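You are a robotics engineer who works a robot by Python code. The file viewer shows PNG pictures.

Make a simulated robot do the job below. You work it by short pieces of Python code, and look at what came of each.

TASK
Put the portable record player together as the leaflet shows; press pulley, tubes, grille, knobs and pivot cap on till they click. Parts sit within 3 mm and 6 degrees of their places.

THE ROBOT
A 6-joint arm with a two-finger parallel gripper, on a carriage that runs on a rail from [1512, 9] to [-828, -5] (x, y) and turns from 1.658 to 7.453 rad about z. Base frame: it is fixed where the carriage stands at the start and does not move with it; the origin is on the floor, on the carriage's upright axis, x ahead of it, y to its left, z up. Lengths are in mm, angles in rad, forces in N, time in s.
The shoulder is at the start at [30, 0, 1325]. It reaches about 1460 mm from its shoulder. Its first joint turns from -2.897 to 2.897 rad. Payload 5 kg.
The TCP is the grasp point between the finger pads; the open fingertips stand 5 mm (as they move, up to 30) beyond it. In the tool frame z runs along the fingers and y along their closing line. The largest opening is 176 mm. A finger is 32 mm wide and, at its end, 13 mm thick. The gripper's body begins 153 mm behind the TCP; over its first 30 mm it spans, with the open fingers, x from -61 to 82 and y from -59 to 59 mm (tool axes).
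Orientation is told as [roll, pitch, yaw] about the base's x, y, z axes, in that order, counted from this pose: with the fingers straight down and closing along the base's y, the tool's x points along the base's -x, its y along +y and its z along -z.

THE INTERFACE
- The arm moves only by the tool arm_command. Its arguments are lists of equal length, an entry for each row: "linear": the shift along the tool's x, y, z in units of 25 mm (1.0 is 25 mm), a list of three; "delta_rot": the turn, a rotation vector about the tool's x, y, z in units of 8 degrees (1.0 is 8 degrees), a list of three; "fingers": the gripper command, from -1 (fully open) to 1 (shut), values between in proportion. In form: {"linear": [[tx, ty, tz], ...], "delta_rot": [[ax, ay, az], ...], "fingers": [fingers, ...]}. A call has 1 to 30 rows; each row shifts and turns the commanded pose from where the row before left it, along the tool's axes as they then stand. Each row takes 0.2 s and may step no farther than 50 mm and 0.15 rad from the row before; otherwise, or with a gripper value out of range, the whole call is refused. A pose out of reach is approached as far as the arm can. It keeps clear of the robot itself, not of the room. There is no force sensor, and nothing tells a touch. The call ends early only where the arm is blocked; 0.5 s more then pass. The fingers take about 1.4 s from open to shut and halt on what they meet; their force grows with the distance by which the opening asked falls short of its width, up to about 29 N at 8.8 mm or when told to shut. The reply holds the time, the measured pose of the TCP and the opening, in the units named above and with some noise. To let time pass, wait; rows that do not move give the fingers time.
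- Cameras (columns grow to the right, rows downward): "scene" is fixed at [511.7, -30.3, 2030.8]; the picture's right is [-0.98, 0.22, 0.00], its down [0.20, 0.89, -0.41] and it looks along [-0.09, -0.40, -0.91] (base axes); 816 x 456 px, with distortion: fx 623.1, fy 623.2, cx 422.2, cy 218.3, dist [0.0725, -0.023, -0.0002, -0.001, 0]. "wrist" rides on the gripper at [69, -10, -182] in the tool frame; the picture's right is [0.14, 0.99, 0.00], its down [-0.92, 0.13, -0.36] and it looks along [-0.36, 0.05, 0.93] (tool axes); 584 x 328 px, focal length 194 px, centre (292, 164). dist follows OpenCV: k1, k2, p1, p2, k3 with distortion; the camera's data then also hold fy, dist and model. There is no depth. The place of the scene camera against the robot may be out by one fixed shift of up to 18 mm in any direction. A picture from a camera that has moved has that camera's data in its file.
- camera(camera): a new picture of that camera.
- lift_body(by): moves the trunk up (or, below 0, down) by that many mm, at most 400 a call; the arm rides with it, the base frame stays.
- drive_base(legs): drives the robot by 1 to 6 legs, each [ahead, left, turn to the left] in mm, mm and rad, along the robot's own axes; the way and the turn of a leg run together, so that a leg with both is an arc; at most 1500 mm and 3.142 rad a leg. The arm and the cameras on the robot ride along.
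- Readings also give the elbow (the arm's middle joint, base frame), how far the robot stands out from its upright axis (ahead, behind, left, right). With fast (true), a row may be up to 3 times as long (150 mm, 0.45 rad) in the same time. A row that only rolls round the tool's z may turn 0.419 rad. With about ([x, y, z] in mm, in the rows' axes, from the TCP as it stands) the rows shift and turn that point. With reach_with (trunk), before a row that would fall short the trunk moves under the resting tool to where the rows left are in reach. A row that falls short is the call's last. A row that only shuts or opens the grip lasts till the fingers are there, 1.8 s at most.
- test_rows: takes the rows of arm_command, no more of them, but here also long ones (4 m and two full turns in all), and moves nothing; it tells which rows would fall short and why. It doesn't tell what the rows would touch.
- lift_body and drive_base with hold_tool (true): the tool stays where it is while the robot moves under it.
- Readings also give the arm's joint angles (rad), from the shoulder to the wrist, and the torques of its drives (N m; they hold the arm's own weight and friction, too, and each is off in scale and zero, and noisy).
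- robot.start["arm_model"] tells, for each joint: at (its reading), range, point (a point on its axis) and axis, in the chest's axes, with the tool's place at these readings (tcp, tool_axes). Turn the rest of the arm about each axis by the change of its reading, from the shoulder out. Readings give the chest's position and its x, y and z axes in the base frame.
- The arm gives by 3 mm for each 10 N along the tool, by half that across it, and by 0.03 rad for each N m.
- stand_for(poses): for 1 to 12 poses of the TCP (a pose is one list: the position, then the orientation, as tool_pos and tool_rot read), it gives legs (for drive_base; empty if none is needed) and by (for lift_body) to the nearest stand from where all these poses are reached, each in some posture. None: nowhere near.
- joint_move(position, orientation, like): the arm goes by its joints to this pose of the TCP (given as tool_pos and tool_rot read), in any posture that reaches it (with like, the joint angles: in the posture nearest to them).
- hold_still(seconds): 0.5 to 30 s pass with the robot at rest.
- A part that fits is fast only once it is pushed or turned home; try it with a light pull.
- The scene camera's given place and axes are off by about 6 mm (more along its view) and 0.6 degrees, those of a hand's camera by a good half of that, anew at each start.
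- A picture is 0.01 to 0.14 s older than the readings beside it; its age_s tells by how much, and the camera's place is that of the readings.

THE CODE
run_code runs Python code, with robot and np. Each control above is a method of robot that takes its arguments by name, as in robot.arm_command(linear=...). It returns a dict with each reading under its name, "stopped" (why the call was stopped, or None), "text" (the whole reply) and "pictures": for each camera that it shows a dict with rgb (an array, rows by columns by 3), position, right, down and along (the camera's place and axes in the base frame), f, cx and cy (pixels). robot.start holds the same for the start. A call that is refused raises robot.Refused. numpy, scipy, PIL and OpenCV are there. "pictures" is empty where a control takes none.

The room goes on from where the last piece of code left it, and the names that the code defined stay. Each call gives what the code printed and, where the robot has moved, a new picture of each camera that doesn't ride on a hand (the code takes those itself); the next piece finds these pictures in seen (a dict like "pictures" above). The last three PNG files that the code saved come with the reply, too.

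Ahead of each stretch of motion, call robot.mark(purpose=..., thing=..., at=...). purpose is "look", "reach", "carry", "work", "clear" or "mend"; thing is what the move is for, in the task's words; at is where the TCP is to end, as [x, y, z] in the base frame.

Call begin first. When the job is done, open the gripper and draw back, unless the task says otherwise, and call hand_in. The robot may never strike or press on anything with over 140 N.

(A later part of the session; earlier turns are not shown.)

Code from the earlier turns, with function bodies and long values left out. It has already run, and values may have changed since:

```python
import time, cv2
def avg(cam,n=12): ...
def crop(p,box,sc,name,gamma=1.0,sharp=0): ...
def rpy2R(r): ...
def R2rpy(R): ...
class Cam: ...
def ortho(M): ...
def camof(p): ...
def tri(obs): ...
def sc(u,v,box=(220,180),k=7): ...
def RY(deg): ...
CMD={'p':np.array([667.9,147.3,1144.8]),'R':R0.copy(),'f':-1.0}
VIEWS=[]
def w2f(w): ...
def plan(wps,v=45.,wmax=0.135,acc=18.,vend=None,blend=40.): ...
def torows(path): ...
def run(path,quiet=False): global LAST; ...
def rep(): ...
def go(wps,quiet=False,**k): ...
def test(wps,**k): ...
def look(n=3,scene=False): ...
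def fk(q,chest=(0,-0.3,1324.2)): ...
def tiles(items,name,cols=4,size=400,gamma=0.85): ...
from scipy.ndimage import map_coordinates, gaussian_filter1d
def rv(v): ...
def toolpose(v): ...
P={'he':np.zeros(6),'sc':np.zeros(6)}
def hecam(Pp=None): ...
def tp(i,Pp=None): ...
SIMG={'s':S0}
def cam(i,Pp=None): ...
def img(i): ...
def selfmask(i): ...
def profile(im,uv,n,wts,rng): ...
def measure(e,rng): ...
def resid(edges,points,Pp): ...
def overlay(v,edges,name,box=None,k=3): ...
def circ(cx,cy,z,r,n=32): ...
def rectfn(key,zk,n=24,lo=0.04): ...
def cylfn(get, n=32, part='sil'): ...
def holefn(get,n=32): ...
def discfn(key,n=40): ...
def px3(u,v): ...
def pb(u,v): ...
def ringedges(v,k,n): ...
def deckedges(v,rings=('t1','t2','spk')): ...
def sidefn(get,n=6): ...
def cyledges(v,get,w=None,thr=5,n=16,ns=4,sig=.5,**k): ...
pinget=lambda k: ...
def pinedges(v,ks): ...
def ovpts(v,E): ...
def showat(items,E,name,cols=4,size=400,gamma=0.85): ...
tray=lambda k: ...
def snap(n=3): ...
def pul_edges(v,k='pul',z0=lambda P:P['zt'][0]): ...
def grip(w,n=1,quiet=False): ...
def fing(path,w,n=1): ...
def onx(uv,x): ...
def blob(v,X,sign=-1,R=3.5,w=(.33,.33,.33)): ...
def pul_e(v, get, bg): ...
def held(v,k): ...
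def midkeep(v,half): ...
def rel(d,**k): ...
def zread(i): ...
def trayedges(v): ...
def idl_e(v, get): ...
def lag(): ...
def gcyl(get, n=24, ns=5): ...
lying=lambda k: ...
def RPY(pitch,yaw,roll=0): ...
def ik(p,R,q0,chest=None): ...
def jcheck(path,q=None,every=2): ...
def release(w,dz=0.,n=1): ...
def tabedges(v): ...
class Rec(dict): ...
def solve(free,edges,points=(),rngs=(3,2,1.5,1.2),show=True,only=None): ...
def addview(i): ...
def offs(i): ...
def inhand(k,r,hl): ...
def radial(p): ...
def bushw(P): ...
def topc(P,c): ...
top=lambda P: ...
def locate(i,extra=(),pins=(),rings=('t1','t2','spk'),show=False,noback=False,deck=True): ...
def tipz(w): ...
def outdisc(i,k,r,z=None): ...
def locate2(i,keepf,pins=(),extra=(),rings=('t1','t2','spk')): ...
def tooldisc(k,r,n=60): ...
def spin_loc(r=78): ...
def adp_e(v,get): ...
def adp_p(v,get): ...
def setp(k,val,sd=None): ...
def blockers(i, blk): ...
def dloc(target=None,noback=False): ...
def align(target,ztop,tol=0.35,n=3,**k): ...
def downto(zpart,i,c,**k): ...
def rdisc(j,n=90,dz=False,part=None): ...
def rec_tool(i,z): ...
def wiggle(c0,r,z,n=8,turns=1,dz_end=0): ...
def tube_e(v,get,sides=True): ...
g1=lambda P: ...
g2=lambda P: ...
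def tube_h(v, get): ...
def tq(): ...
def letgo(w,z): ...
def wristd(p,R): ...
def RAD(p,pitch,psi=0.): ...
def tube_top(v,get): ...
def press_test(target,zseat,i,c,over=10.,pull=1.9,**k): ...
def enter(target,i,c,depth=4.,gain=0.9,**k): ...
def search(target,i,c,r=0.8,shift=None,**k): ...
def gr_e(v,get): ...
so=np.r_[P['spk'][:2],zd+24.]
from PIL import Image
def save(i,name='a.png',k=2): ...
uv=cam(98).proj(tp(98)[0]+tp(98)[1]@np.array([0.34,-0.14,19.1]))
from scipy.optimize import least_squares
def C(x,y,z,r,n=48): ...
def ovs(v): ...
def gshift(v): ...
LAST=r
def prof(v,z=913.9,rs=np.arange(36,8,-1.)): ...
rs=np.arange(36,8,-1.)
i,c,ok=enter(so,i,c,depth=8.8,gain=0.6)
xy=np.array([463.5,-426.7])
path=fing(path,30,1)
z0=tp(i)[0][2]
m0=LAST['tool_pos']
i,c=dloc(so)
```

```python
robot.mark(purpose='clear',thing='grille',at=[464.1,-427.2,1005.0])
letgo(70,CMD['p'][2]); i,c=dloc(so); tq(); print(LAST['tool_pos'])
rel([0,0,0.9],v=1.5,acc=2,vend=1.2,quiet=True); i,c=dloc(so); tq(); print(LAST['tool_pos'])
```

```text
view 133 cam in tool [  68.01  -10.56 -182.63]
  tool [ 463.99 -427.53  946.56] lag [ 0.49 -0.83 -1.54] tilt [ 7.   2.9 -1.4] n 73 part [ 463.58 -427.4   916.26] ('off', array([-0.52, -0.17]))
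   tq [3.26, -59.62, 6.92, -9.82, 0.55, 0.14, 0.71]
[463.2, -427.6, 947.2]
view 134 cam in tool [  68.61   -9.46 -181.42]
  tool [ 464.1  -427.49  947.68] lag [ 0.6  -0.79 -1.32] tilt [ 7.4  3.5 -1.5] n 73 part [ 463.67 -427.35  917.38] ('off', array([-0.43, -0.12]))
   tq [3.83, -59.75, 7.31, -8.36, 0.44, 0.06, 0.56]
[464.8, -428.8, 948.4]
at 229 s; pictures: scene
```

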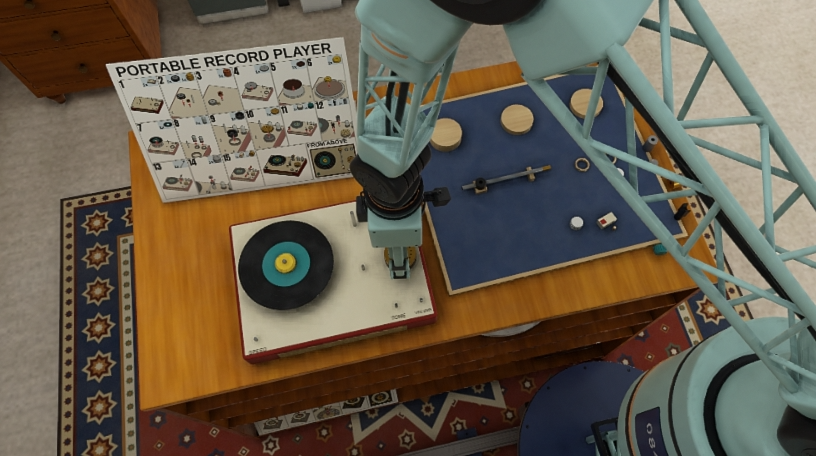

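```python
robot.mark(purpose='work',thing='grille',at=[464.1,-427.2,953.0])
grip(59.4,1); i,c=dloc(so); gshift(i)
rel([0,0,4.],v=1.5,acc=2,vend=1.2); i,c=dloc(so); gshift(i)
```

```text
t 229.8 pos [464.9, -428.9, 948.4] err [ 1.4 -2.2 -0.6] rerr mrad [ 6.  3. -1.] w 59.8 tq [4.46, -59.27, 5.69, -8.6, 0.36, 0.2, 0.72]
view 135 cam in tool [  68.43   -9.61 -181.48]
  tool [ 464.13 -427.5   947.67] lag [ 0.63 -0.8  -1.33] tilt [ 6.7  2.9 -1.9] n 73 part [ 463.72 -427.38  917.37] ('off', array([-0.38, -0.15]))
135 du -0.02 dv 0.04 scale -0.0074 tool z 947.67
t 230.9 pos [463.3, -427.9, 952.5] err [-0.2 -1.2 -0.5] rerr mrad [ 5.  1. -1.] w 59.8 tq [3.53, -59.13, 8.08, -10.14, 0.41, 0.05, 0.7]
view 136 cam in tool [  68.36   -9.66 -182.21]
  tool [ 464.18 -427.39  952.19] lag [ 0.68 -0.69 -0.81] tilt [ 6.6  1.9 -1.4] n 76 part [ 463.8  -427.27  921.89] ('off', array([-0.3 , -0.04]))
136 du -0.03 dv 0.10 scale -0.0058 tool z 952.19
at 231 s; pictures: scene
```

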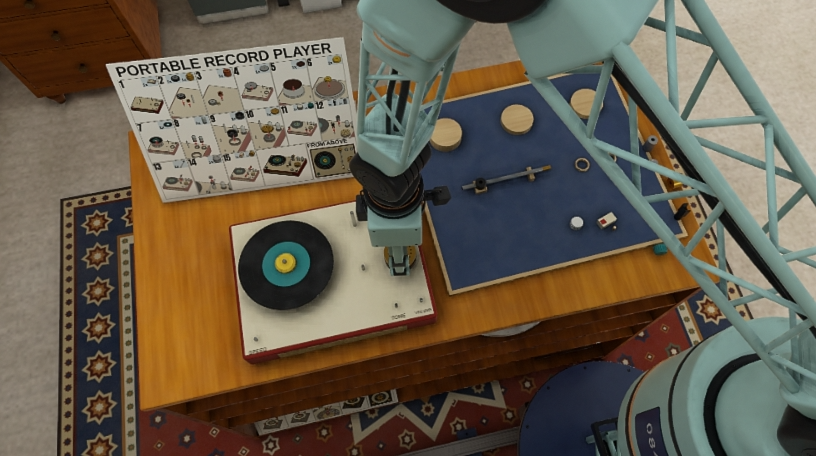

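```python
robot.mark(purpose='mend',thing='grille',at=[464.1,-427.2,981.0])
setp('h',[0.3,-0.14,32.7])
a=CMD['p'].copy(); run([(a,CMD['R'],w2f(30))]+[(p,R,w2f(30)) for p,R,f in plan([(np.r_[a[:2],982.5],)],v=8,acc=3,vend=3)],quiet=True)
i,c=dloc(so); tq(); gshift(i)
A={v:prof(v) for v in (i,109)}
for n,r_ in enumerate(rs[:18]): print(int(r_),*[str(np.round(A[v][n]).astype(int)).ljust(15) for v in A])
SIMG['s11']=avg('scene',6)
items=[(img(i),cam(i).proj(np.r_[so[:2],925]),45),(SIMG['s11'],cam('s').proj(np.r_[so[:2],930]),30)]
tiles(items,'a.png',cols=2,size=600,gamma=0.6)
```

```text
view 137 cam in tool [  66.83   -9.76 -181.45]
  tool [ 464.95 -427.33  980.46] lag [ 1.45 -0.63 -2.04] tilt [ 7.9  2.2 -1.8] n 74 part [ 464.56 -427.15  947.76] ('off', array([0.46, 0.08]))
   tq [3.06, -58.92, 6.56, -10.79, 0.4, 0.03, 0.62]
137 du -0.05 dv 0.10 scale -0.0070 tool z 980.46
36 [115 119 108]   [118 122 110]  
35 [110 113 102]   [113 116 105]  
34 [107 110  99]   [109 112 101]  
33 [103 105  94]   [105 107  96]  
32 [92 93 83]      [95 94 85]     
31 [77 77 68]      [79 77 68]     
30 [60 58 51]      [60 57 50]     
29 [41 38 33]      [40 37 31]     
28 [27 24 20]      [27 23 19]     
27 [23 20 17]      [27 21 18]     
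26 [26 21 18]      [32 25 20]     
25 [32 23 18]      [41 29 22]     
24 [44 31 21]      [56 39 27]     
23 [61 43 27]      [74 53 33]     
22 [77 56 30]      [90 66 36]     
21 [91 69 32]      [101  77  36]  
20 [103  80  33]   [109  85  35]  
19 [106  84  30]   [108  86  30]
at 233 s; pictures: scene, a.png
```

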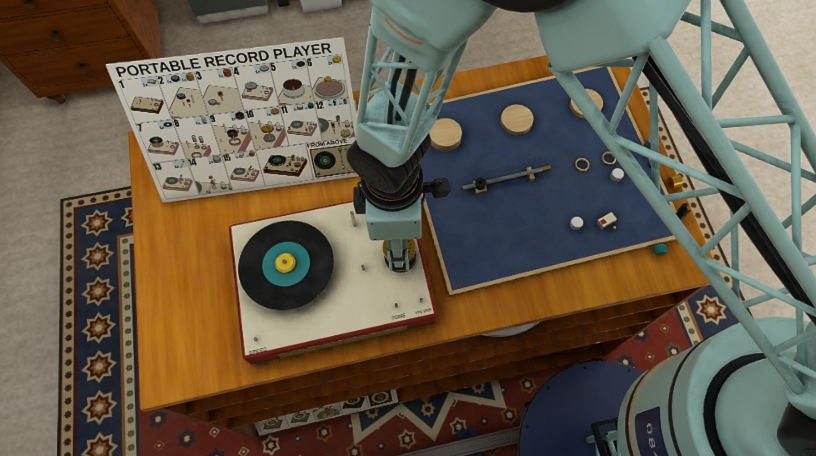

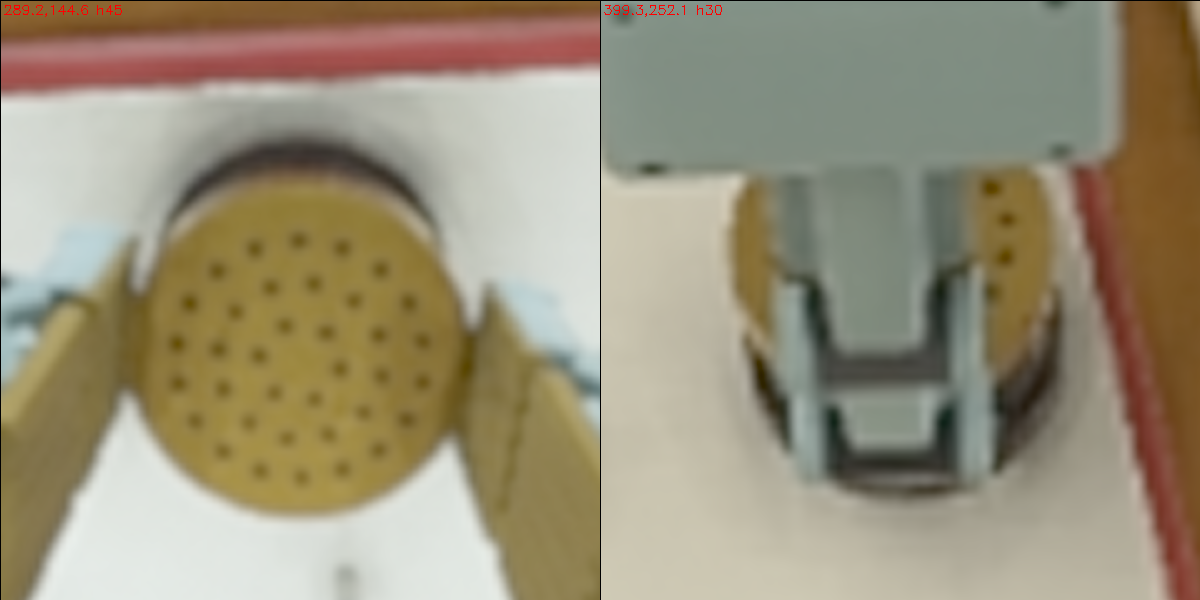

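```python
cs=cam('s')
def onz(c,uv,z): d=c.ray(uv); return c.pos+d*(z-c.pos[2])/d[2]
f5=lambda u,v:np.array([100+(u+.5)/5-.5,30+(v+.5)/5-.5])
BL=onz(cs,f5(316,864),840); BR=onz(cs,f5(1328,723),840); ex=(BR-BL)/np.linalg.norm(BR-BL)
def perp(uv,B):
    d=cs.ray(uv); return cs.pos+d*((B-cs.pos)@ex)/(d@ex)
TL=perp(f5(27,170),BL); print(BL,BR,TL)
def res(x):
    up=np.array([0,-np.cos(x[1]),np.sin(x[1])]); up-=ex*(up@ex); up/=np.linalg.norm(up)
    return np.r_[cs.proj(BL+up*x[0])-f5(27,170),cs.proj(BR+up*x[0])-f5(1218,36)]
r=least_squares(res,[280,0.9]); print(r.x,r.fun); Hl=r.x[0]; up=np.array([0,-np.cos(r.x[1]),np.sin(r.x[1])]); up-=ex*(up@ex); up/=np.linalg.norm(up)
nrm=np.cross(ex,up)
def onleaf(c,uv): d=c.ray(uv); return c.pos+d*((BL-c.pos)@nrm)/(d@nrm)
X9=onleaf(cs,f5(750,520)); print(X9,(X9-BL)@ex,(X9-BL)@up)
best=[]
for v in range(len(VIEWS)):
    try: cm=cam(v)
    except Exception as e: continue
    if (X9-cm.pos)@cm.R[:,2]<20 and (X9-cm.pos)@cm.R[2]<20: continue
    u=cm.proj(np.array([X9,X9+ex*10,X9+up*10]))
    if not(15<u[0,0]<570 and 12<u[0,1]<225): continue
    J=np.array([u[1]-u[0],u[2]-u[0]])/10; s=np.linalg.svd(J)[1]; best.append((round(s[1],2),round(s[0],2),v))
print(sorted(best)[::-1][:25])
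u=cs.proj(np.array([X9,X9+ex*10,X9+up*10])); print('scene',np.linalg.svd(np.array([u[1]-u[0],u[2]-u[0]])/10)[1])
```

```text
[ 918.1  -673.55  840.  ] [ 496.78 -650.4   840.  ] [ 909.79 -824.85 1102.22]
[302.08   1.05] [ 0.08  0.56 -0.46 -0.52]
[ 705.31 -727.34  953.69] 209.5225073174406 131.15060249014064
[(np.float64(0.43), np.float64(0.57), 34), (np.float64(0.43), np.float64(0.57), 33), (np.float64(0.42), np.float64(0.61), 35), (np.float64(0.42), np.float64(0.56), 32)]
scene [0.53 0.44]
at 233 s; pictures: none, as the robot has not moved
```

```python
def rect(v,x0,x1,y0,y1,k,im=None):
    xs=np.arange(x0,x1,1/k); ys=np.arange(y1,y0,-1/k); XX,YY=np.meshgrid(xs,ys); X=BL+XX[...,None]*ex+YY[...,None]*up
    u=cam(v).proj(X.reshape(-1,3)); im=img(v) if im is None else im
    return np.stack([map_coordinates(im[...,c_].astype(np.float32),[u[:,1],u[:,0]],order=3,mode='nearest').reshape(XX.shape) for c_ in range(3)],-1)
allS=np.mean([np.asarray(SIMG[k]['rgb'] if isinstance(SIMG[k],dict) else SIMG[k],np.float32) for k in ('s','s7','s8','s9','s10','s11')],0)
A_=rect('s',135,285,80,180,9,allS); 
A_=A_+0.8*(A_-cv2.GaussianBlur(A_,(0,0),14))
Image.fromarray((255*(np.clip(A_,0,255)/255)**0.75).astype(np.uint8)).save('a.png')
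B_=np.mean([rect(v,135,285,80,180,9) for v in (33,)],0)
Image.fromarray((255*(np.clip(B_,0,255)/255)**0.75).astype(np.uint8)).save('b.png')
print(sorted([(round(np.linalg.norm(cam(v).pos-X9)),v,np.round(cam(v).proj(X9))) for v in range(2,len(VIEWS))],key=lambda t:t[0])[:60:3])
```

```text
[(359, 70, array([ 78., 276.])), (363, 68, array([ 84., 269.])), (365, 45, array([109., 303.])), (368, 42, array([114., 298.])), (373, 55, array([108., 276.])), (379, 51, array([117., 267.])), (380, 28, array([554., 251.])), (380, 90, array([ 82., 386.])), (382, 88, array([ 87., 381.])), (385, 39, array([134., 273.])), (389, 26, array([537., 241.])), (397, 79, array([153., 312.])), (397, 82, array([152., 312.])), (400, 9, array([486., 306.])), (401, 76, array([156., 304.])), (402, 11, array([483., 303.])), (403, 75, array([158., 304.])), (404, 21, array([479., 300.])), (405, 17, array([479., 300.])), (405, 20, array([478., 299.]))]
at 233 s; pictures: a.png, b.png
```

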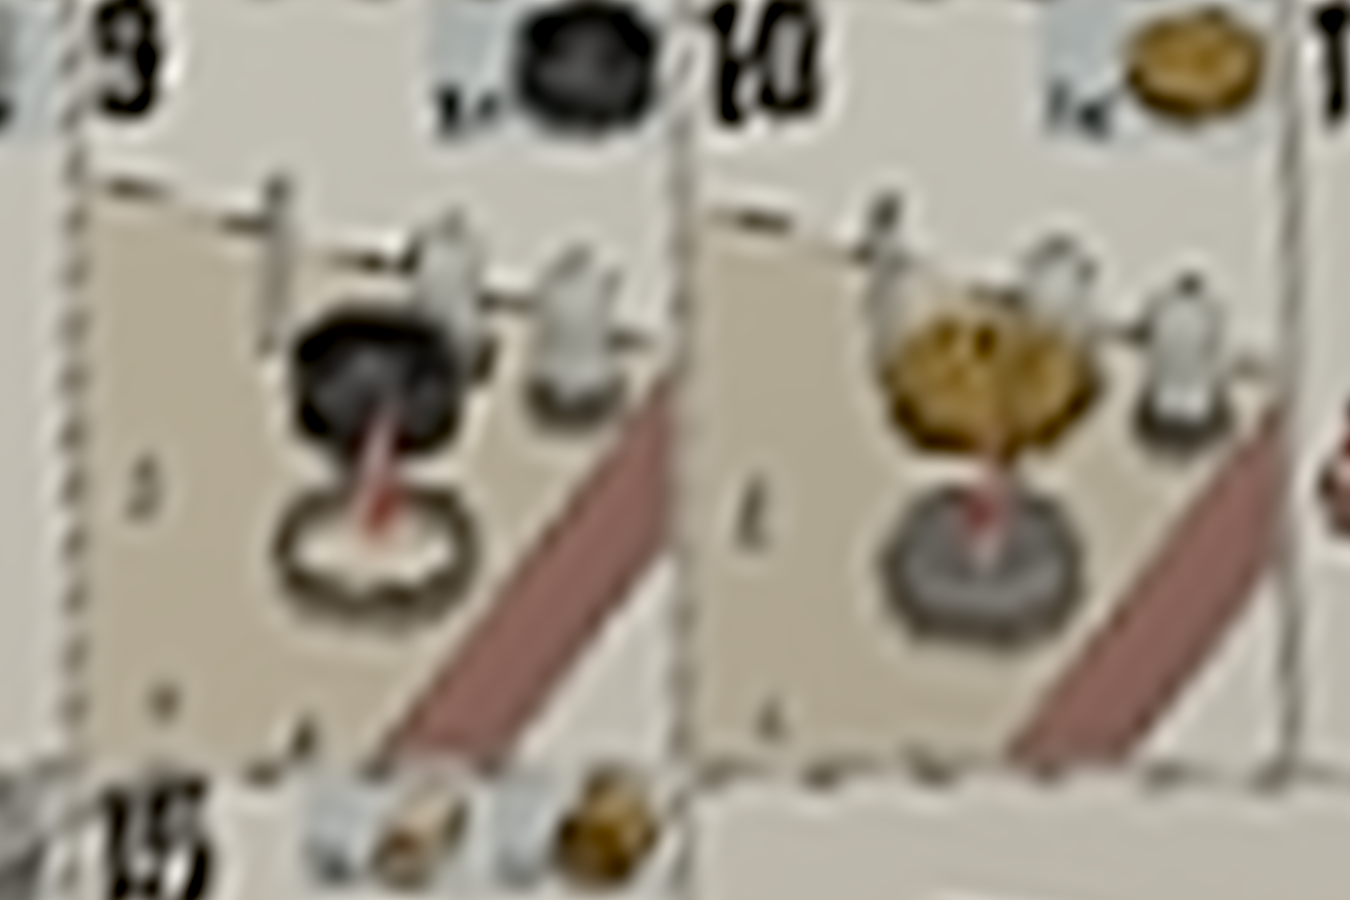

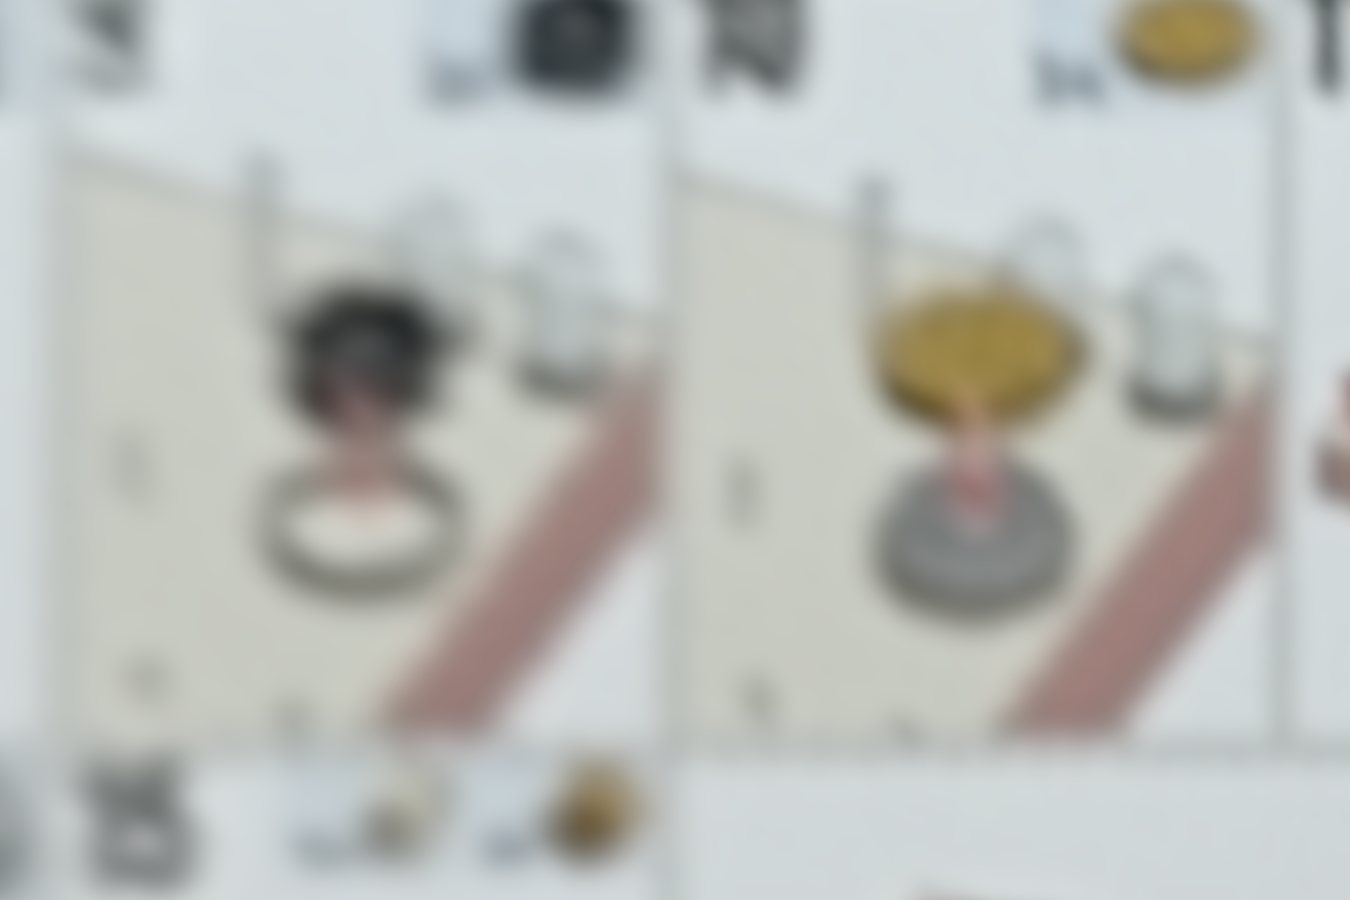

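```python
robot.mark(purpose='carry',thing='grille',at=[464.1,-427.2,952.5])
xy=np.array([463.4,-426.6])
go([(np.r_[xy,960.5],)],v=7,acc=3,vend=2,quiet=True); i,c=dloc(so); tq()
i,c,ok=enter(so,i,c,depth=4.2,gain=0.6); print(ok); gshift(i)
```

```text
view 138 cam in tool [  66.63   -9.71 -183.85]
  tool [ 464.1  -428.3   958.34] lag [ 0.7  -1.7  -2.16] tilt [ 6.7  1.  -1.5] n 77 part [ 463.75 -428.16  925.64] ('off', array([-0.36, -0.93]))
   tq [3.1, -59.32, 6.47, -9.63, 0.44, 0.35, 0.59]
view 139 cam in tool [  67.1    -9.38 -183.75]
  tool [ 465.46 -427.23  952.96] lag [ 1.85 -1.18 -1.92] tilt [ 7.4  1.7 -1.8] n 77 part [ 465.09 -427.07  920.26] ('off', array([0.98, 0.16]))
   tq [2.31, -60.28, 7.14, -8.79, 0.3, 0.04, 0.84]
True
139 du -0.09 dv 0.35 scale -0.0139 tool z 952.96
at 235 s; pictures: scene
```

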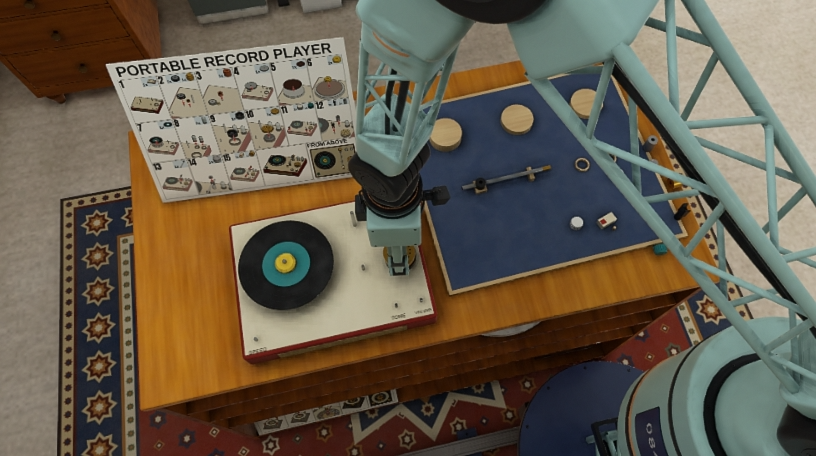

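```python
# 6-dof pose of the hole pattern in the tool frame, view 97 (flat on the felt) as the reference
hc=hecam(P); p97,R97=tp(97)
def holes(v,init):
    return np.array([blob(v,u,-1,2.2) for u in init])
a97=img(97).mean(2); from scipy.ndimage import gaussian_filter, minimum_filter
d=gaussian_filter(a97,0.7)-gaussian_filter(a97,2.5); mm=(d==minimum_filter(d,5))&(d<-2.5); yy,xx=np.nonzero(mm); k=np.hypot(xx-uv[0],yy-uv[1])<22.5
U0=holes(97,np.c_[xx[k],yy[k]].astype(float)); print(len(U0))
Cg=np.array([0.34,-0.14,31.6-12.5])
def ont(u): d=hc.ray(u); return hc.pos+d*(Cg[2]-hc.pos[2])/d[2]
H0=np.array([ont(u) for u in U0])-Cg
def gpose(v,x0=None,pr=True):
    x=np.zeros(6) if x0 is None else np.array(x0,float)
    b=img(v).mean(2); b=gaussian_filter(b,0.7)-gaussian_filter(b,2.5)
    best=None
    for dz in np.arange(-4,26,1.5):
        for dx_ in (-1.5,0,1.5):
            for yw in (-60,-30,0,30,60):
                xx_=np.array([dx_,0,dz,0,0,yw]); u=hc.proj(Cg+xx_[:3]+H0@rv(xx_[3:]/1000).T); s=map_coordinates(b,[u[:,1],u[:,0]],order=1).mean()
                if best is None or s<best[0]: best=(s,xx_)
    x=best[1]; U=holes(v,hc.proj(Cg+x[:3]+H0@rv(x[3:]/1000).T))
    f=lambda x:(hc.proj(Cg+x[:3]+H0@rv(x[3:]/1000).T)-U).ravel()
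    r=least_squares(f,x,loss='soft_l1',f_scale=0.1); p,R=tp(v); W=p+R@(Cg+r.x[:3]+[0,0,12.5]); n=R@rv(r.x[3:]/1000)@np.array([0,0,-1.])
    if pr: print(v,'in tool',np.round(r.x[:3],2),'rot',np.round(r.x[3:]),'rms %.3f'%np.std(r.fun),'| bottom',np.round(W-[*so[:2],0],2),'tilt',np.round(n[:2]*1000))
    return r.x
for v in (96,98,99,100,101,102,103,107,108,109,111,112,113,114,115,116,120,124,125,126,127,131,132,133,134,135,136,137,138,139): gpose(v)
```

```text
36
96 in tool [ 0.3   2.03 15.4 ] rot [6. 4. 1.] rms 0.095 | bottom [-401.95 -316.36  849.3 ] tilt [4. 3.]
98 in tool [ 0.03 -0.01 -0.09] rot [-0.  2.  0.] rms 0.017 | bottom [  0.2    0.88 926.82] tilt [ 2. -7.]
99 in tool [ 0.25 -0.   -0.25] rot [ -1. -17.   1.] rms 0.057 | bottom [  0.76  -0.8  919.33] tilt [-15.  -7.]
100 in tool [-0.09  0.01 -1.81] rot [-2.  6.  1.] rms 0.065 | bottom [  0.27   0.26 914.41] tilt [ 4. -7.]
101 in tool [-0.12  0.01 -1.88] rot [ 0.  8. -1.] rms 0.068 | bottom [ -0.8   -0.28 915.78] tilt [  8. -10.]
102 in tool [-0.15  0.02 -1.78] rot [ 1.  6. -1.] rms 0.065 | bottom [  0.09  -0.64 916.97] tilt [  7. -10.]
103 in tool [-0.19  0.02 -1.62] rot [ 0.  5. -2.] rms 0.064 | bottom [  0.25   0.22 914.35] tilt [ 6. -5.]
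107 in tool [-0.35 -0.03  0.01] rot [  0. -10.  -1.] rms 0.061 | bottom [  0.15  -0.44 914.27] tilt [-6. -1.]
108 in tool [-0.36 -0.03  0.01] rot [-1. -8. -1.] rms 0.062 | bottom [  0.13  -0.27 915.84] tilt [-5. -2.]
109 in tool [-0.37 -0.02  0.06] rot [-2. -9. -1.] rms 0.062 | bottom [  0.45  -0.48 949.13] tilt [-7. -1.]
111 in tool [-0.38 -0.02  0.09] rot [-1. -9. -1.] rms 0.062 | bottom [ -0.42  -0.17 915.6 ] tilt [-7. -3.]
112 in tool [-0.34 -0.04 -2.26] rot [-3. -5. -9.] rms 0.060 | bottom [  0.11   0.33 914.51] tilt [-2. -5.]
113 in tool [-0.47 -0.09 -2.24] rot [ -4.   1. -17.] rms 0.060 | bottom [  0.18   0.21 914.43] tilt [ 3. -5.]
114 in tool [-0.45 -0.02 -1.96] rot [  2.  -2. -18.] rms 0.061 | bottom [  0.04   0.2  914.73] tilt [ 0. -0.]
115 in tool [-0.46 -0.02 -1.89] rot [  3.  -4. -17.] rms 0.063 | bottom [  0.62   0.17 916.52] tilt [0. 0.]
116 in tool [-0.45 -0.02 -1.95] rot [  2.  -2. -18.] rms 0.063 | bottom [ -0.06  -0.53 945.59] tilt [0. 0.]
120 in tool [-0.49 -0.02 -1.76] rot [ -1.  -3. -18.] rms 0.063 | bottom [  0.06   0.24 914.78] tilt [-0.  1.]
124 in tool [-1.29 -0.13 13.44] rot [ -9.   5. -21.] rms 0.096 | bottom [  0.16   0.23 914.67] tilt [  4. -12.]
125 in tool [-0.43 -0.04 -0.96] rot [ -3.   8. -21.] rms 0.059 | bottom [  0.13   0.24 914.66] tilt [ 8. -7.]
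126 in tool [-0.45 -0.04 -0.9 ] rot [ -0.   7. -20.] rms 0.058 | bottom [  0.15   0.24 914.64] tilt [ 7. -4.]
127 in tool [-0.42 -0.04 -0.97] rot [ -2.   8. -21.] rms 0.058 | bottom [  0.35   0.06 916.96] tilt [ 9. -6.]
131 in tool [-0.69  0.01  0.34] rot [  9.  -1. -19.] rms 0.066 | bottom [  0.06  -0.29 914.63] tilt [3. 1.]
132 in tool [-0.71  0.01  0.41] rot [  8.  -2. -19.] rms 0.067 | bottom [  0.16  -0.3  914.48] tilt [2. 1.]
133 in tool [-0.83  0.03  0.81] rot [ 12. -11. -19.] rms 0.077 | bottom [  0.26  -0.26 914.14] tilt [-6.  6.]
134 in tool [-0.91  0.01  2.17] rot [  3. -11. -19.] rms 0.082 | bottom [  0.42  -0.23 913.91] tilt [-7. -2.]
135 in tool [-0.58 -0.    1.34] rot [  6.   1. -18.] rms 0.069 | bottom [  0.14  -0.22 914.72] tilt [ 5. -1.]
136 in tool [-0.57 -0.04  1.11] rot [-10.   1. -19.] rms 0.073 | bottom [  0.21  -0.15 919.49] tilt [  1. -17.]
137 in tool [-0.63 -0.04  1.33] rot [ -9.  -1. -19.] rms 0.069 | bottom [  1.03  -0.06 947.53] tilt [ -0. -16.]
138 in tool [-0.63 -0.04  1.32] rot [-11.  -0. -20.] rms 0.072 | bottom [  0.22  -1.07 925.41] tilt [ -1. -17.]
139 in tool [-0.99 -0.05  1.3 ] rot [ -1.  39. -19.] rms 0.063 | bottom [  1.91  -0.05 920.06] tilt [ 40. -15.]
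at 235 s; pictures: none, as the robot has not moved
```

```python
rel([-1.6,0,-0.3],v=2,acc=2,vend=1.5,quiet=True); i,c=dloc(so); gpose(i)
letgo(69,CMD['p'][2]); i,c=dloc(so); gpose(i)
```

```text
view 140 cam in tool [  66.78   -9.02 -182.62]
  tool [ 463.47 -426.79  953.16] lag [ 1.45 -0.75 -1.43] tilt [ 5.7 -0.6 -0.9] n 76 part [ 463.16 -426.69  920.46] ('off', array([-0.94,  0.54]))
140 in tool [-0.99 -0.05  1.29] rot [ -2.  40. -19.] rms 0.065 | bottom [ -0.01   0.33 920.27] tilt [ 38. -15.]
view 141 cam in tool [  66.83   -9.06 -182.49]
  tool [ 463.18 -426.75  953.24] lag [ 1.17 -0.7  -1.35] tilt [ 6.3  0.7 -1.6] n 73 part [ 462.84 -426.63  920.54] ('off', array([-1.27,  0.61]))
141 in tool [-1.94 -0.19  5.93] rot [  6.  -4. -14.] rms 0.089 | bottom [  0.57   0.11 915.7 ] tilt [-2.  0.]
at 237 s; pictures: scene
```

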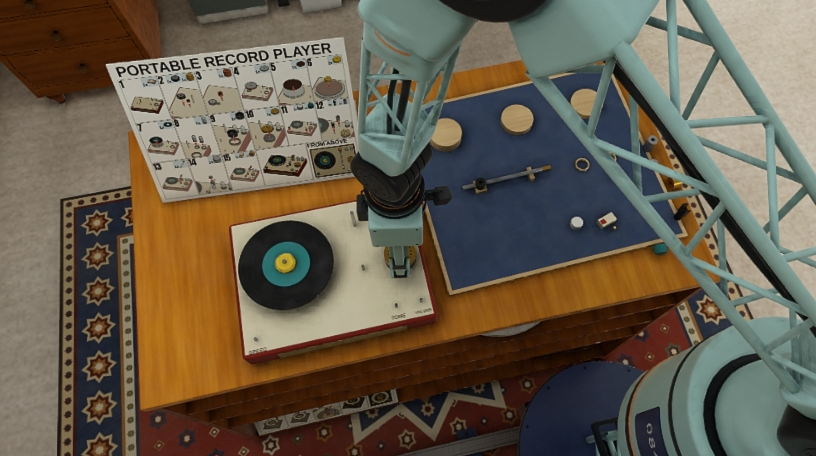

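```python
for k in range(3):
    j=snap(6); P['v%d'%j]=P['v141'].copy(); gpose(j)
# z from the outline and pattern with x held at the usual seat value, for pressed views and this one
def gz(v):
    x=gpose(v,pr=False); U=holes(v,hc.proj(Cg+x[:3]+H0@rv(x[3:]/1000).T)); p,R=tp(v); cm=cam(v)
    W0=(R@(H0@rv([0,0,x[5]/1000]).T).T).T; W0[:,2]=0
    r=least_squares(lambda y:(cm.proj(np.array([so[0]+y[0],so[1]+y[1],y[2]+12.5])+W0@rv([0,0,y[3]]).T)-U).ravel(),[0,0,914.5,0]); print(v,np.round(r.x,2),'rms %.3f'%np.std(r.fun))
for v in (124,133,134,135,131,125,107,141,142,143,144): gz(v)
```

```text
view 142 cam in tool [  66.83   -9.06 -182.49]
142 in tool [-1.92 -0.2   5.87] rot [  6.  -3. -14.] rms 0.087 | bottom [  0.55   0.12 915.76] tilt [-2.  1.]
view 143 cam in tool [  66.83   -9.06 -182.49]
143 in tool [-1.92 -0.19  5.86] rot [  8.  -4. -13.] rms 0.086 | bottom [  0.55   0.12 915.77] tilt [-2.  2.]
view 144 cam in tool [  66.83   -9.06 -182.49]
144 in tool [-1.93 -0.19  5.92] rot [  8.  -4. -14.] rms 0.089 | bottom [  0.56   0.12 915.71] tilt [-2.  3.]
124 [  0.19   0.2  914.55  -0.  ] rms 0.098
133 [  0.21  -0.35 914.41   0.  ] rms 0.078
134 [  0.38  -0.32 914.16  -0.  ] rms 0.082
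135 [  0.24  -0.31 914.52   0.  ] rms 0.070
131 [  0.12  -0.38 914.53   0.  ] rms 0.066
125 [  0.22   0.21 914.41  -0.  ] rms 0.062
107 [  0.15  -0.47 914.46  -0.  ] rms 0.062
141 [  0.53   0.04 915.86  -0.  ] rms 0.089
142 [  0.52   0.04 915.88  -0.  ] rms 0.087
143 [  0.52   0.04 915.89   0.  ] rms 0.086
144 [  0.52   0.04 915.88   0.  ] rms 0.089
at 237 s; pictures: none, as the robot has not moved
```

```python
robot.mark(purpose='work',thing='grille',at=[464.1,-427.2,957.0])
xy=np.array([463.3,-426.5])
path=plan([(np.r_[xy,963.],None,69)],v=8,acc=6,vend=4)
path=fing(path,26,1); run(path,quiet=True)
go([(np.r_[xy,946.5],)],v=4,acc=4,vend=2,quiet=True); i,c=dloc(so); tq(); print(LAST['width'])
items=[]
for X in ([96.9,-440.3,860],[-20,-528,860],[-49.6,-351.5,850]):
    L=[]
    for v in range(2,100):
        try: cm=cam(v)
        except: continue
        u=cm.proj(np.array(X,float)); d=np.array(X)-cm.pos
        if 20<u[0]<564 and 10<u[1]<215 and abs(u[0]-290)>30 or (20<u[0]<564 and 10<u[1]<125):
            J=np.linalg.norm(cm.proj(np.array(X)+[0,5,0.])-u)*np.linalg.norm(cm.proj(np.array(X)+[5,0,0.])-u); 
            if np.linalg.norm(d)<420: L.append((-J,v))
    L.sort(); print(X,[(v,round(np.sqrt(-J)/5,2)) for J,v in L[:8]])
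    for J,v in L[:4]: items.append((img(v),cam(v).proj(np.array(X,float)),20))
tiles(items,'a.png',cols=4,size=380,gamma=1.0)
```

```text
view 145 cam in tool [  68.23  -10.59 -183.64]
  tool [ 463.51 -427.56  956.97] lag [ 0.21 -1.06 10.47] tilt [ 5.5 -0.9 -1.4] n 80 part [ 463.22 -427.47  924.27] ('off', array([-0.88, -0.23]))
   tq [3.02, -37.58, 5.2, -8.78, 0.38, -0.44, 0.67]
26.0
[96.9, -440.3, 860] [(49, np.float64(1.07)), (48, np.float64(0.98)), (25, np.float64(0.95)), (96, np.float64(0.9)), (24, np.float64(0.87)), (86, np.float64(0.86)), (65, np.float64(0.85)), (64, np.float64(0.85))]
[-20, -528, 860] [(97, np.float64(1.24)), (96, np.float64(1.14)), (64, np.float64(1.08)), (65, np.float64(1.08)), (63, np.float64(1.06)), (62, np.float64(1.0)), (86, np.float64(0.89)), (85, np.float64(0.75))]
[-49.6, -351.5, 850] [(25, np.float64(0.95)), (86, np.float64(0.91)), (24, np.float64(0.87)), (31, np.float64(0.87)), (30, np.float64(0.87)), (29, np.float64(0.77)), (85, np.float64(0.76))]
at 239 s; pictures: scene, a.png
```

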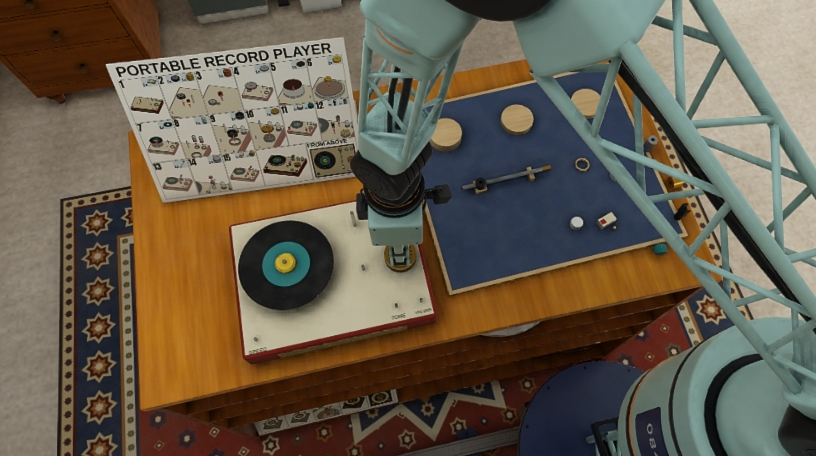

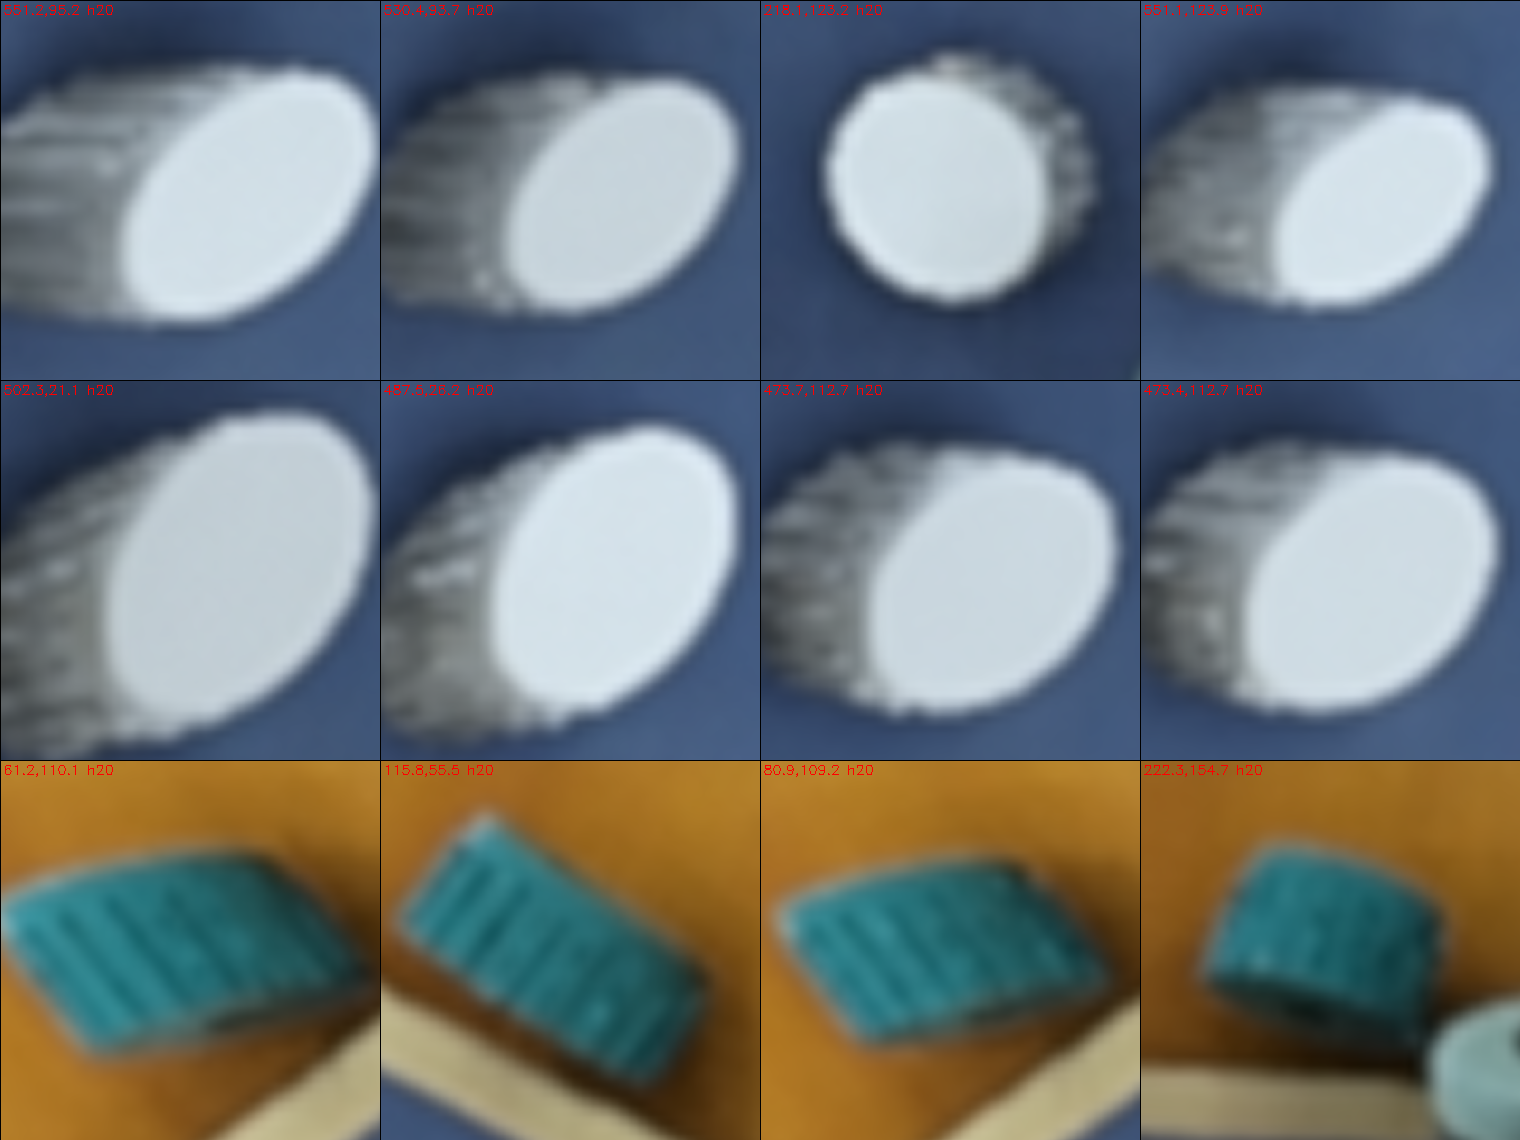

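```python
robot.mark(purpose='clear',thing='grille',at=[463.3,-426.5,972.0])
go([(np.r_[xy,958.],None,26),(np.r_[xy,972.],None,50)],v=10,acc=6,vend=6,blend=1,quiet=True); i,c=dloc(so)
cm=cam(i); x_=np.array([0,0,0.]); p,R=tp(i)
W0=(tp(141)[1]@(H0@rv([0,0,-0.014]).T).T).T; W0[:,2]=0
U=holes(i,cm.proj(np.array([so[0]+.3,so[1],927.])+W0)); k=np.abs((W0+so-p)@R[:,1])<16
r=least_squares(lambda y:(cm.proj(np.array([so[0]+y[0],so[1]+y[1],y[2]+12.5])+W0[k]@rv([0,0,y[3]]).T)-U[k]).ravel(),[0,0,914.5,0]); print(np.round(r.x,2),np.std(r.fun),k.sum())
tiles([(img(i),cm.proj(np.r_[so[:2],925]),45,U[k])],'a.png',cols=1,size=600)
K1=np.array([96.7,-440.4]); 
path=plan([(np.r_[xy+[-15,0],1000.],None,46),(np.r_[300,-450,985.],),(np.r_[K1+[10,-3],935.],RY(0),42),(np.r_[K1,903.],RY(0),42)],v=48,acc=16,vend=6)
jcheck(path); print([round(wristd(p,R)) for p,R,f in path]); print(robot.test_rows(**torows(path))['text'])
```

```text
view 146 cam in tool [  67.58  -10.79 -182.54]
  tool [ 463.7  -427.07  971.33] lag [ 0.4  -0.57 -0.67] tilt [ 6.5  0.2 -1.4] n 87 part [ 463.38 -426.94  938.63] ('off', array([-0.72,  0.29]))
[  0.35   0.09 913.93   0.  ] 0.12220672078550754 27
0 [ 458. -426.  983.] [ 0.78  0.75  2.22  0.    0.18 -0.61] step 0.02  
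2 [ 399. -434.  995.] [ 0.87  0.71  2.29  0.    0.14 -0.69] step 0.06  
4 [ 310. -447.  985.] [ 1.01  0.72  2.38 -0.    0.04 -0.84] step 0.07  
6 [ 222. -447.  965.] [ 1.17  0.75  2.47 -0.   -0.08 -1.06] step 0.13  
8 [ 134. -444.  942.] [ 1.34  0.8   2.53 -0.   -0.19 -1.32] step 0.13  
10 [  98. -441.  908.] [ 1.42  0.88  2.54 -0.   -0.27 -1.42] step 0.04  
11 [  97. -440.  903.] [ 1.42  0.89  2.54 -0.   -0.28 -1.42] step 0.01  
[602, 591, 568, 546, 526, 506, 486, 470, 458, 452, 453, 453]
every row is in reach
at 241 s; pictures: scene, a.png
```

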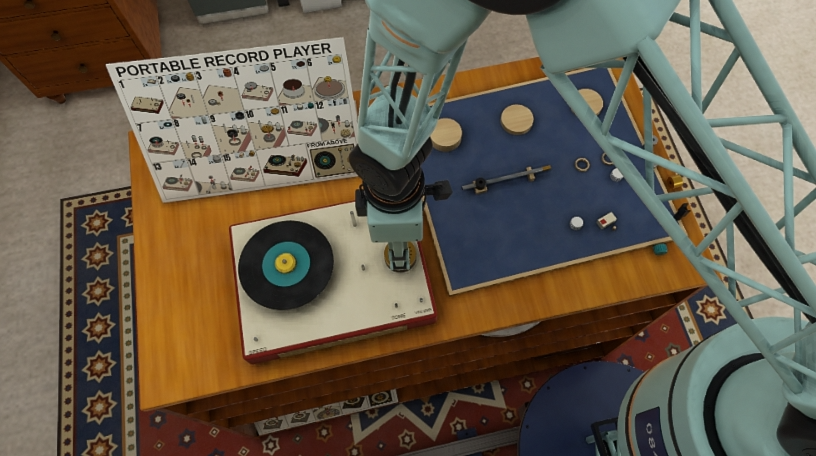

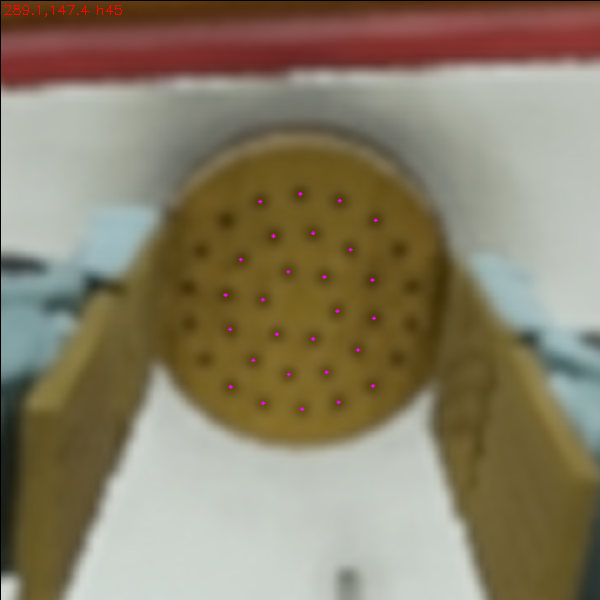

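```python
robot.mark(purpose='reach',thing='knob',at=[96.7,-440.4,884.0])
path=plan([(np.r_[380,-432,976.],None,46),(np.r_[K1+[25,-1],935.],RY(0),42),(np.r_[K1,903.],RY(0),42)],v=48,acc=16,vend=6)
print(robot.test_rows(**torows(path))['text']); run(path)
i=snap(); E=locate(i,extra=trayedges(i)+tabedges(i),rings=(),deck=False)
setp('k1',[96.7,-440.4,14.6,12.2],[3,3,0.7,0.5]); Ek=cyledges(i,tray('k1'),w=(-.5,-.3,-.1),thr=6,n=28,ns=2,nomask=True)
solve(['k1'],Ek,rngs=(3,2,1.5,1.2))
overlay(i,E+Ek,'a.png',k=2); showat([(i,np.r_[P['k1'][:2],857],25)],Ek,'b.png',cols=1,size=500)
```

```text
every row is in reach
t 243.4 pos [98.3, -441.9, 902.6] err [ 1.6 -1.5 -0.4] rerr mrad [0. 0. 0.] w 41.9 tq [4.45, -52.89, 5.43, -0.55, 0.33, 0.08, 0.74]
view 147 cam in tool [  69.3   -9.4 -181.7]
tool [  97.71 -441.53  902.04] -cmd [ 1.01 -1.13 -0.96] tilt mrad [-0.4 -0.4 -0.2] n 41
n 2 med|r| 0.08
  k1 [  95.45 -442.18   14.6    12.26] +- [1.16 0.83 0.7  0.49]
at 243 s; pictures: scene, a.png, b.png
```

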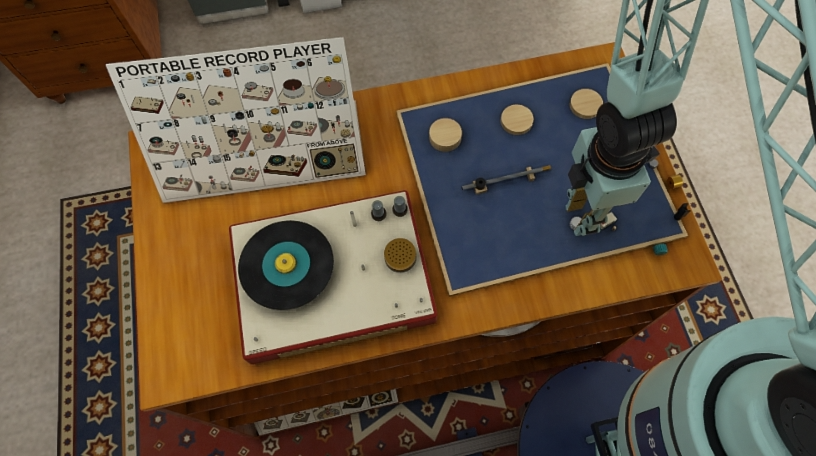

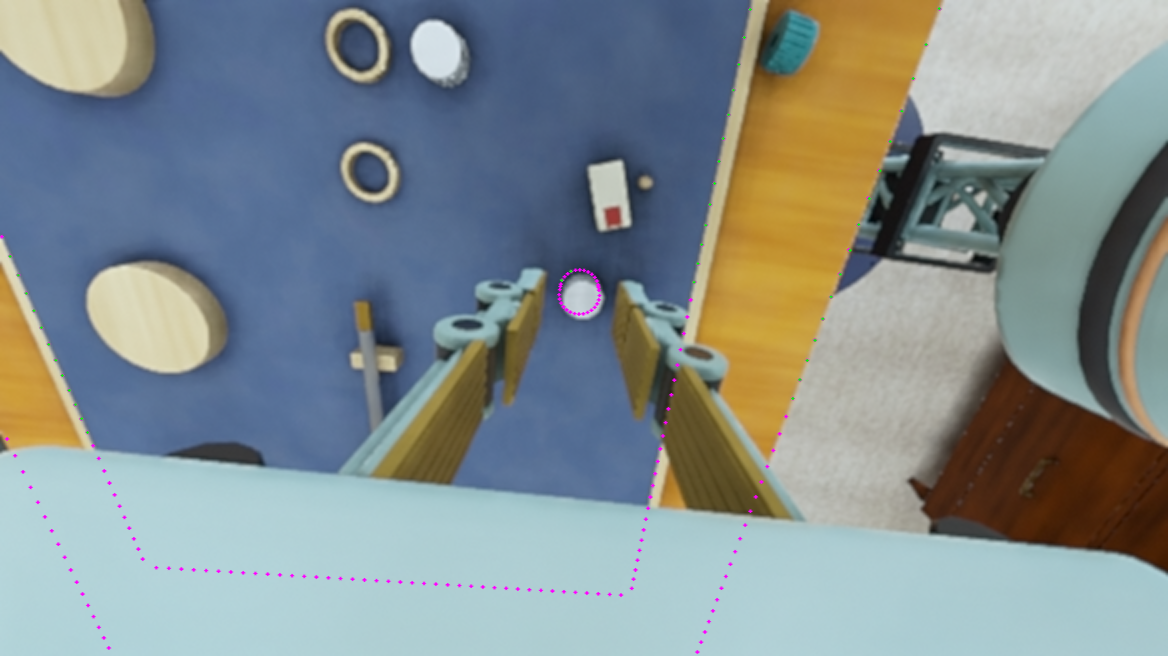

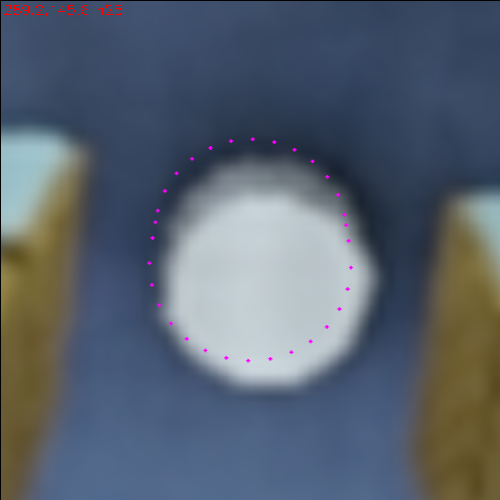

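```python
WK=(.6,.3,-.1)
def kn_e(v,k,**kk): return cyledges(v,tray(k),w=WK,thr=5,n=32,ns=2,nomask=True,**kk)
setp('k1',[97.5,-440.4,14.6,12.2],[3,3,2,0.8]); Ek=kn_e(i,'k1')
Et=[dict(v=i,fn=cylfn(tray('k1'),32,'near'),w=(.33,.33,.33),thr=6,sig=.5,nomask=True)]
solve(['k1'],Ek+Et,rngs=(3,2,1.5,1.2))
setp('k2',[-20,-528,14.6,12.2],[6,6,2,0.8]); Ek2=kn_e(i,'k2')+kn_e(64,'k2')+kn_e(96,'k2')
solve(['k2'],Ek2,rngs=(5,3,2,1.5,1.2))
showat([(i,np.r_[P['k1'][:2],857],20),(i,np.r_[P['k2'][:2],857],25),(64,np.r_[P['k2'][:2],857],25),(96,np.r_[P['k2'][:2],857],25),(i,[33,-435,855.],30),(i,P['teal'][:3],25)],Ek+Et+Ek2,'a.png',cols=3,size=500)
```

```text
n 49 med|r| 0.29
  k1 [  97.86 -439.83   16.25   12.18] +- [0.29 0.14 1.07 0.13]
n 101 med|r| 0.29
  k2 [ -18.66 -527.92   15.06   12.27] +- [0.07 0.09 0.17 0.07]
at 243 s; pictures: a.png
```

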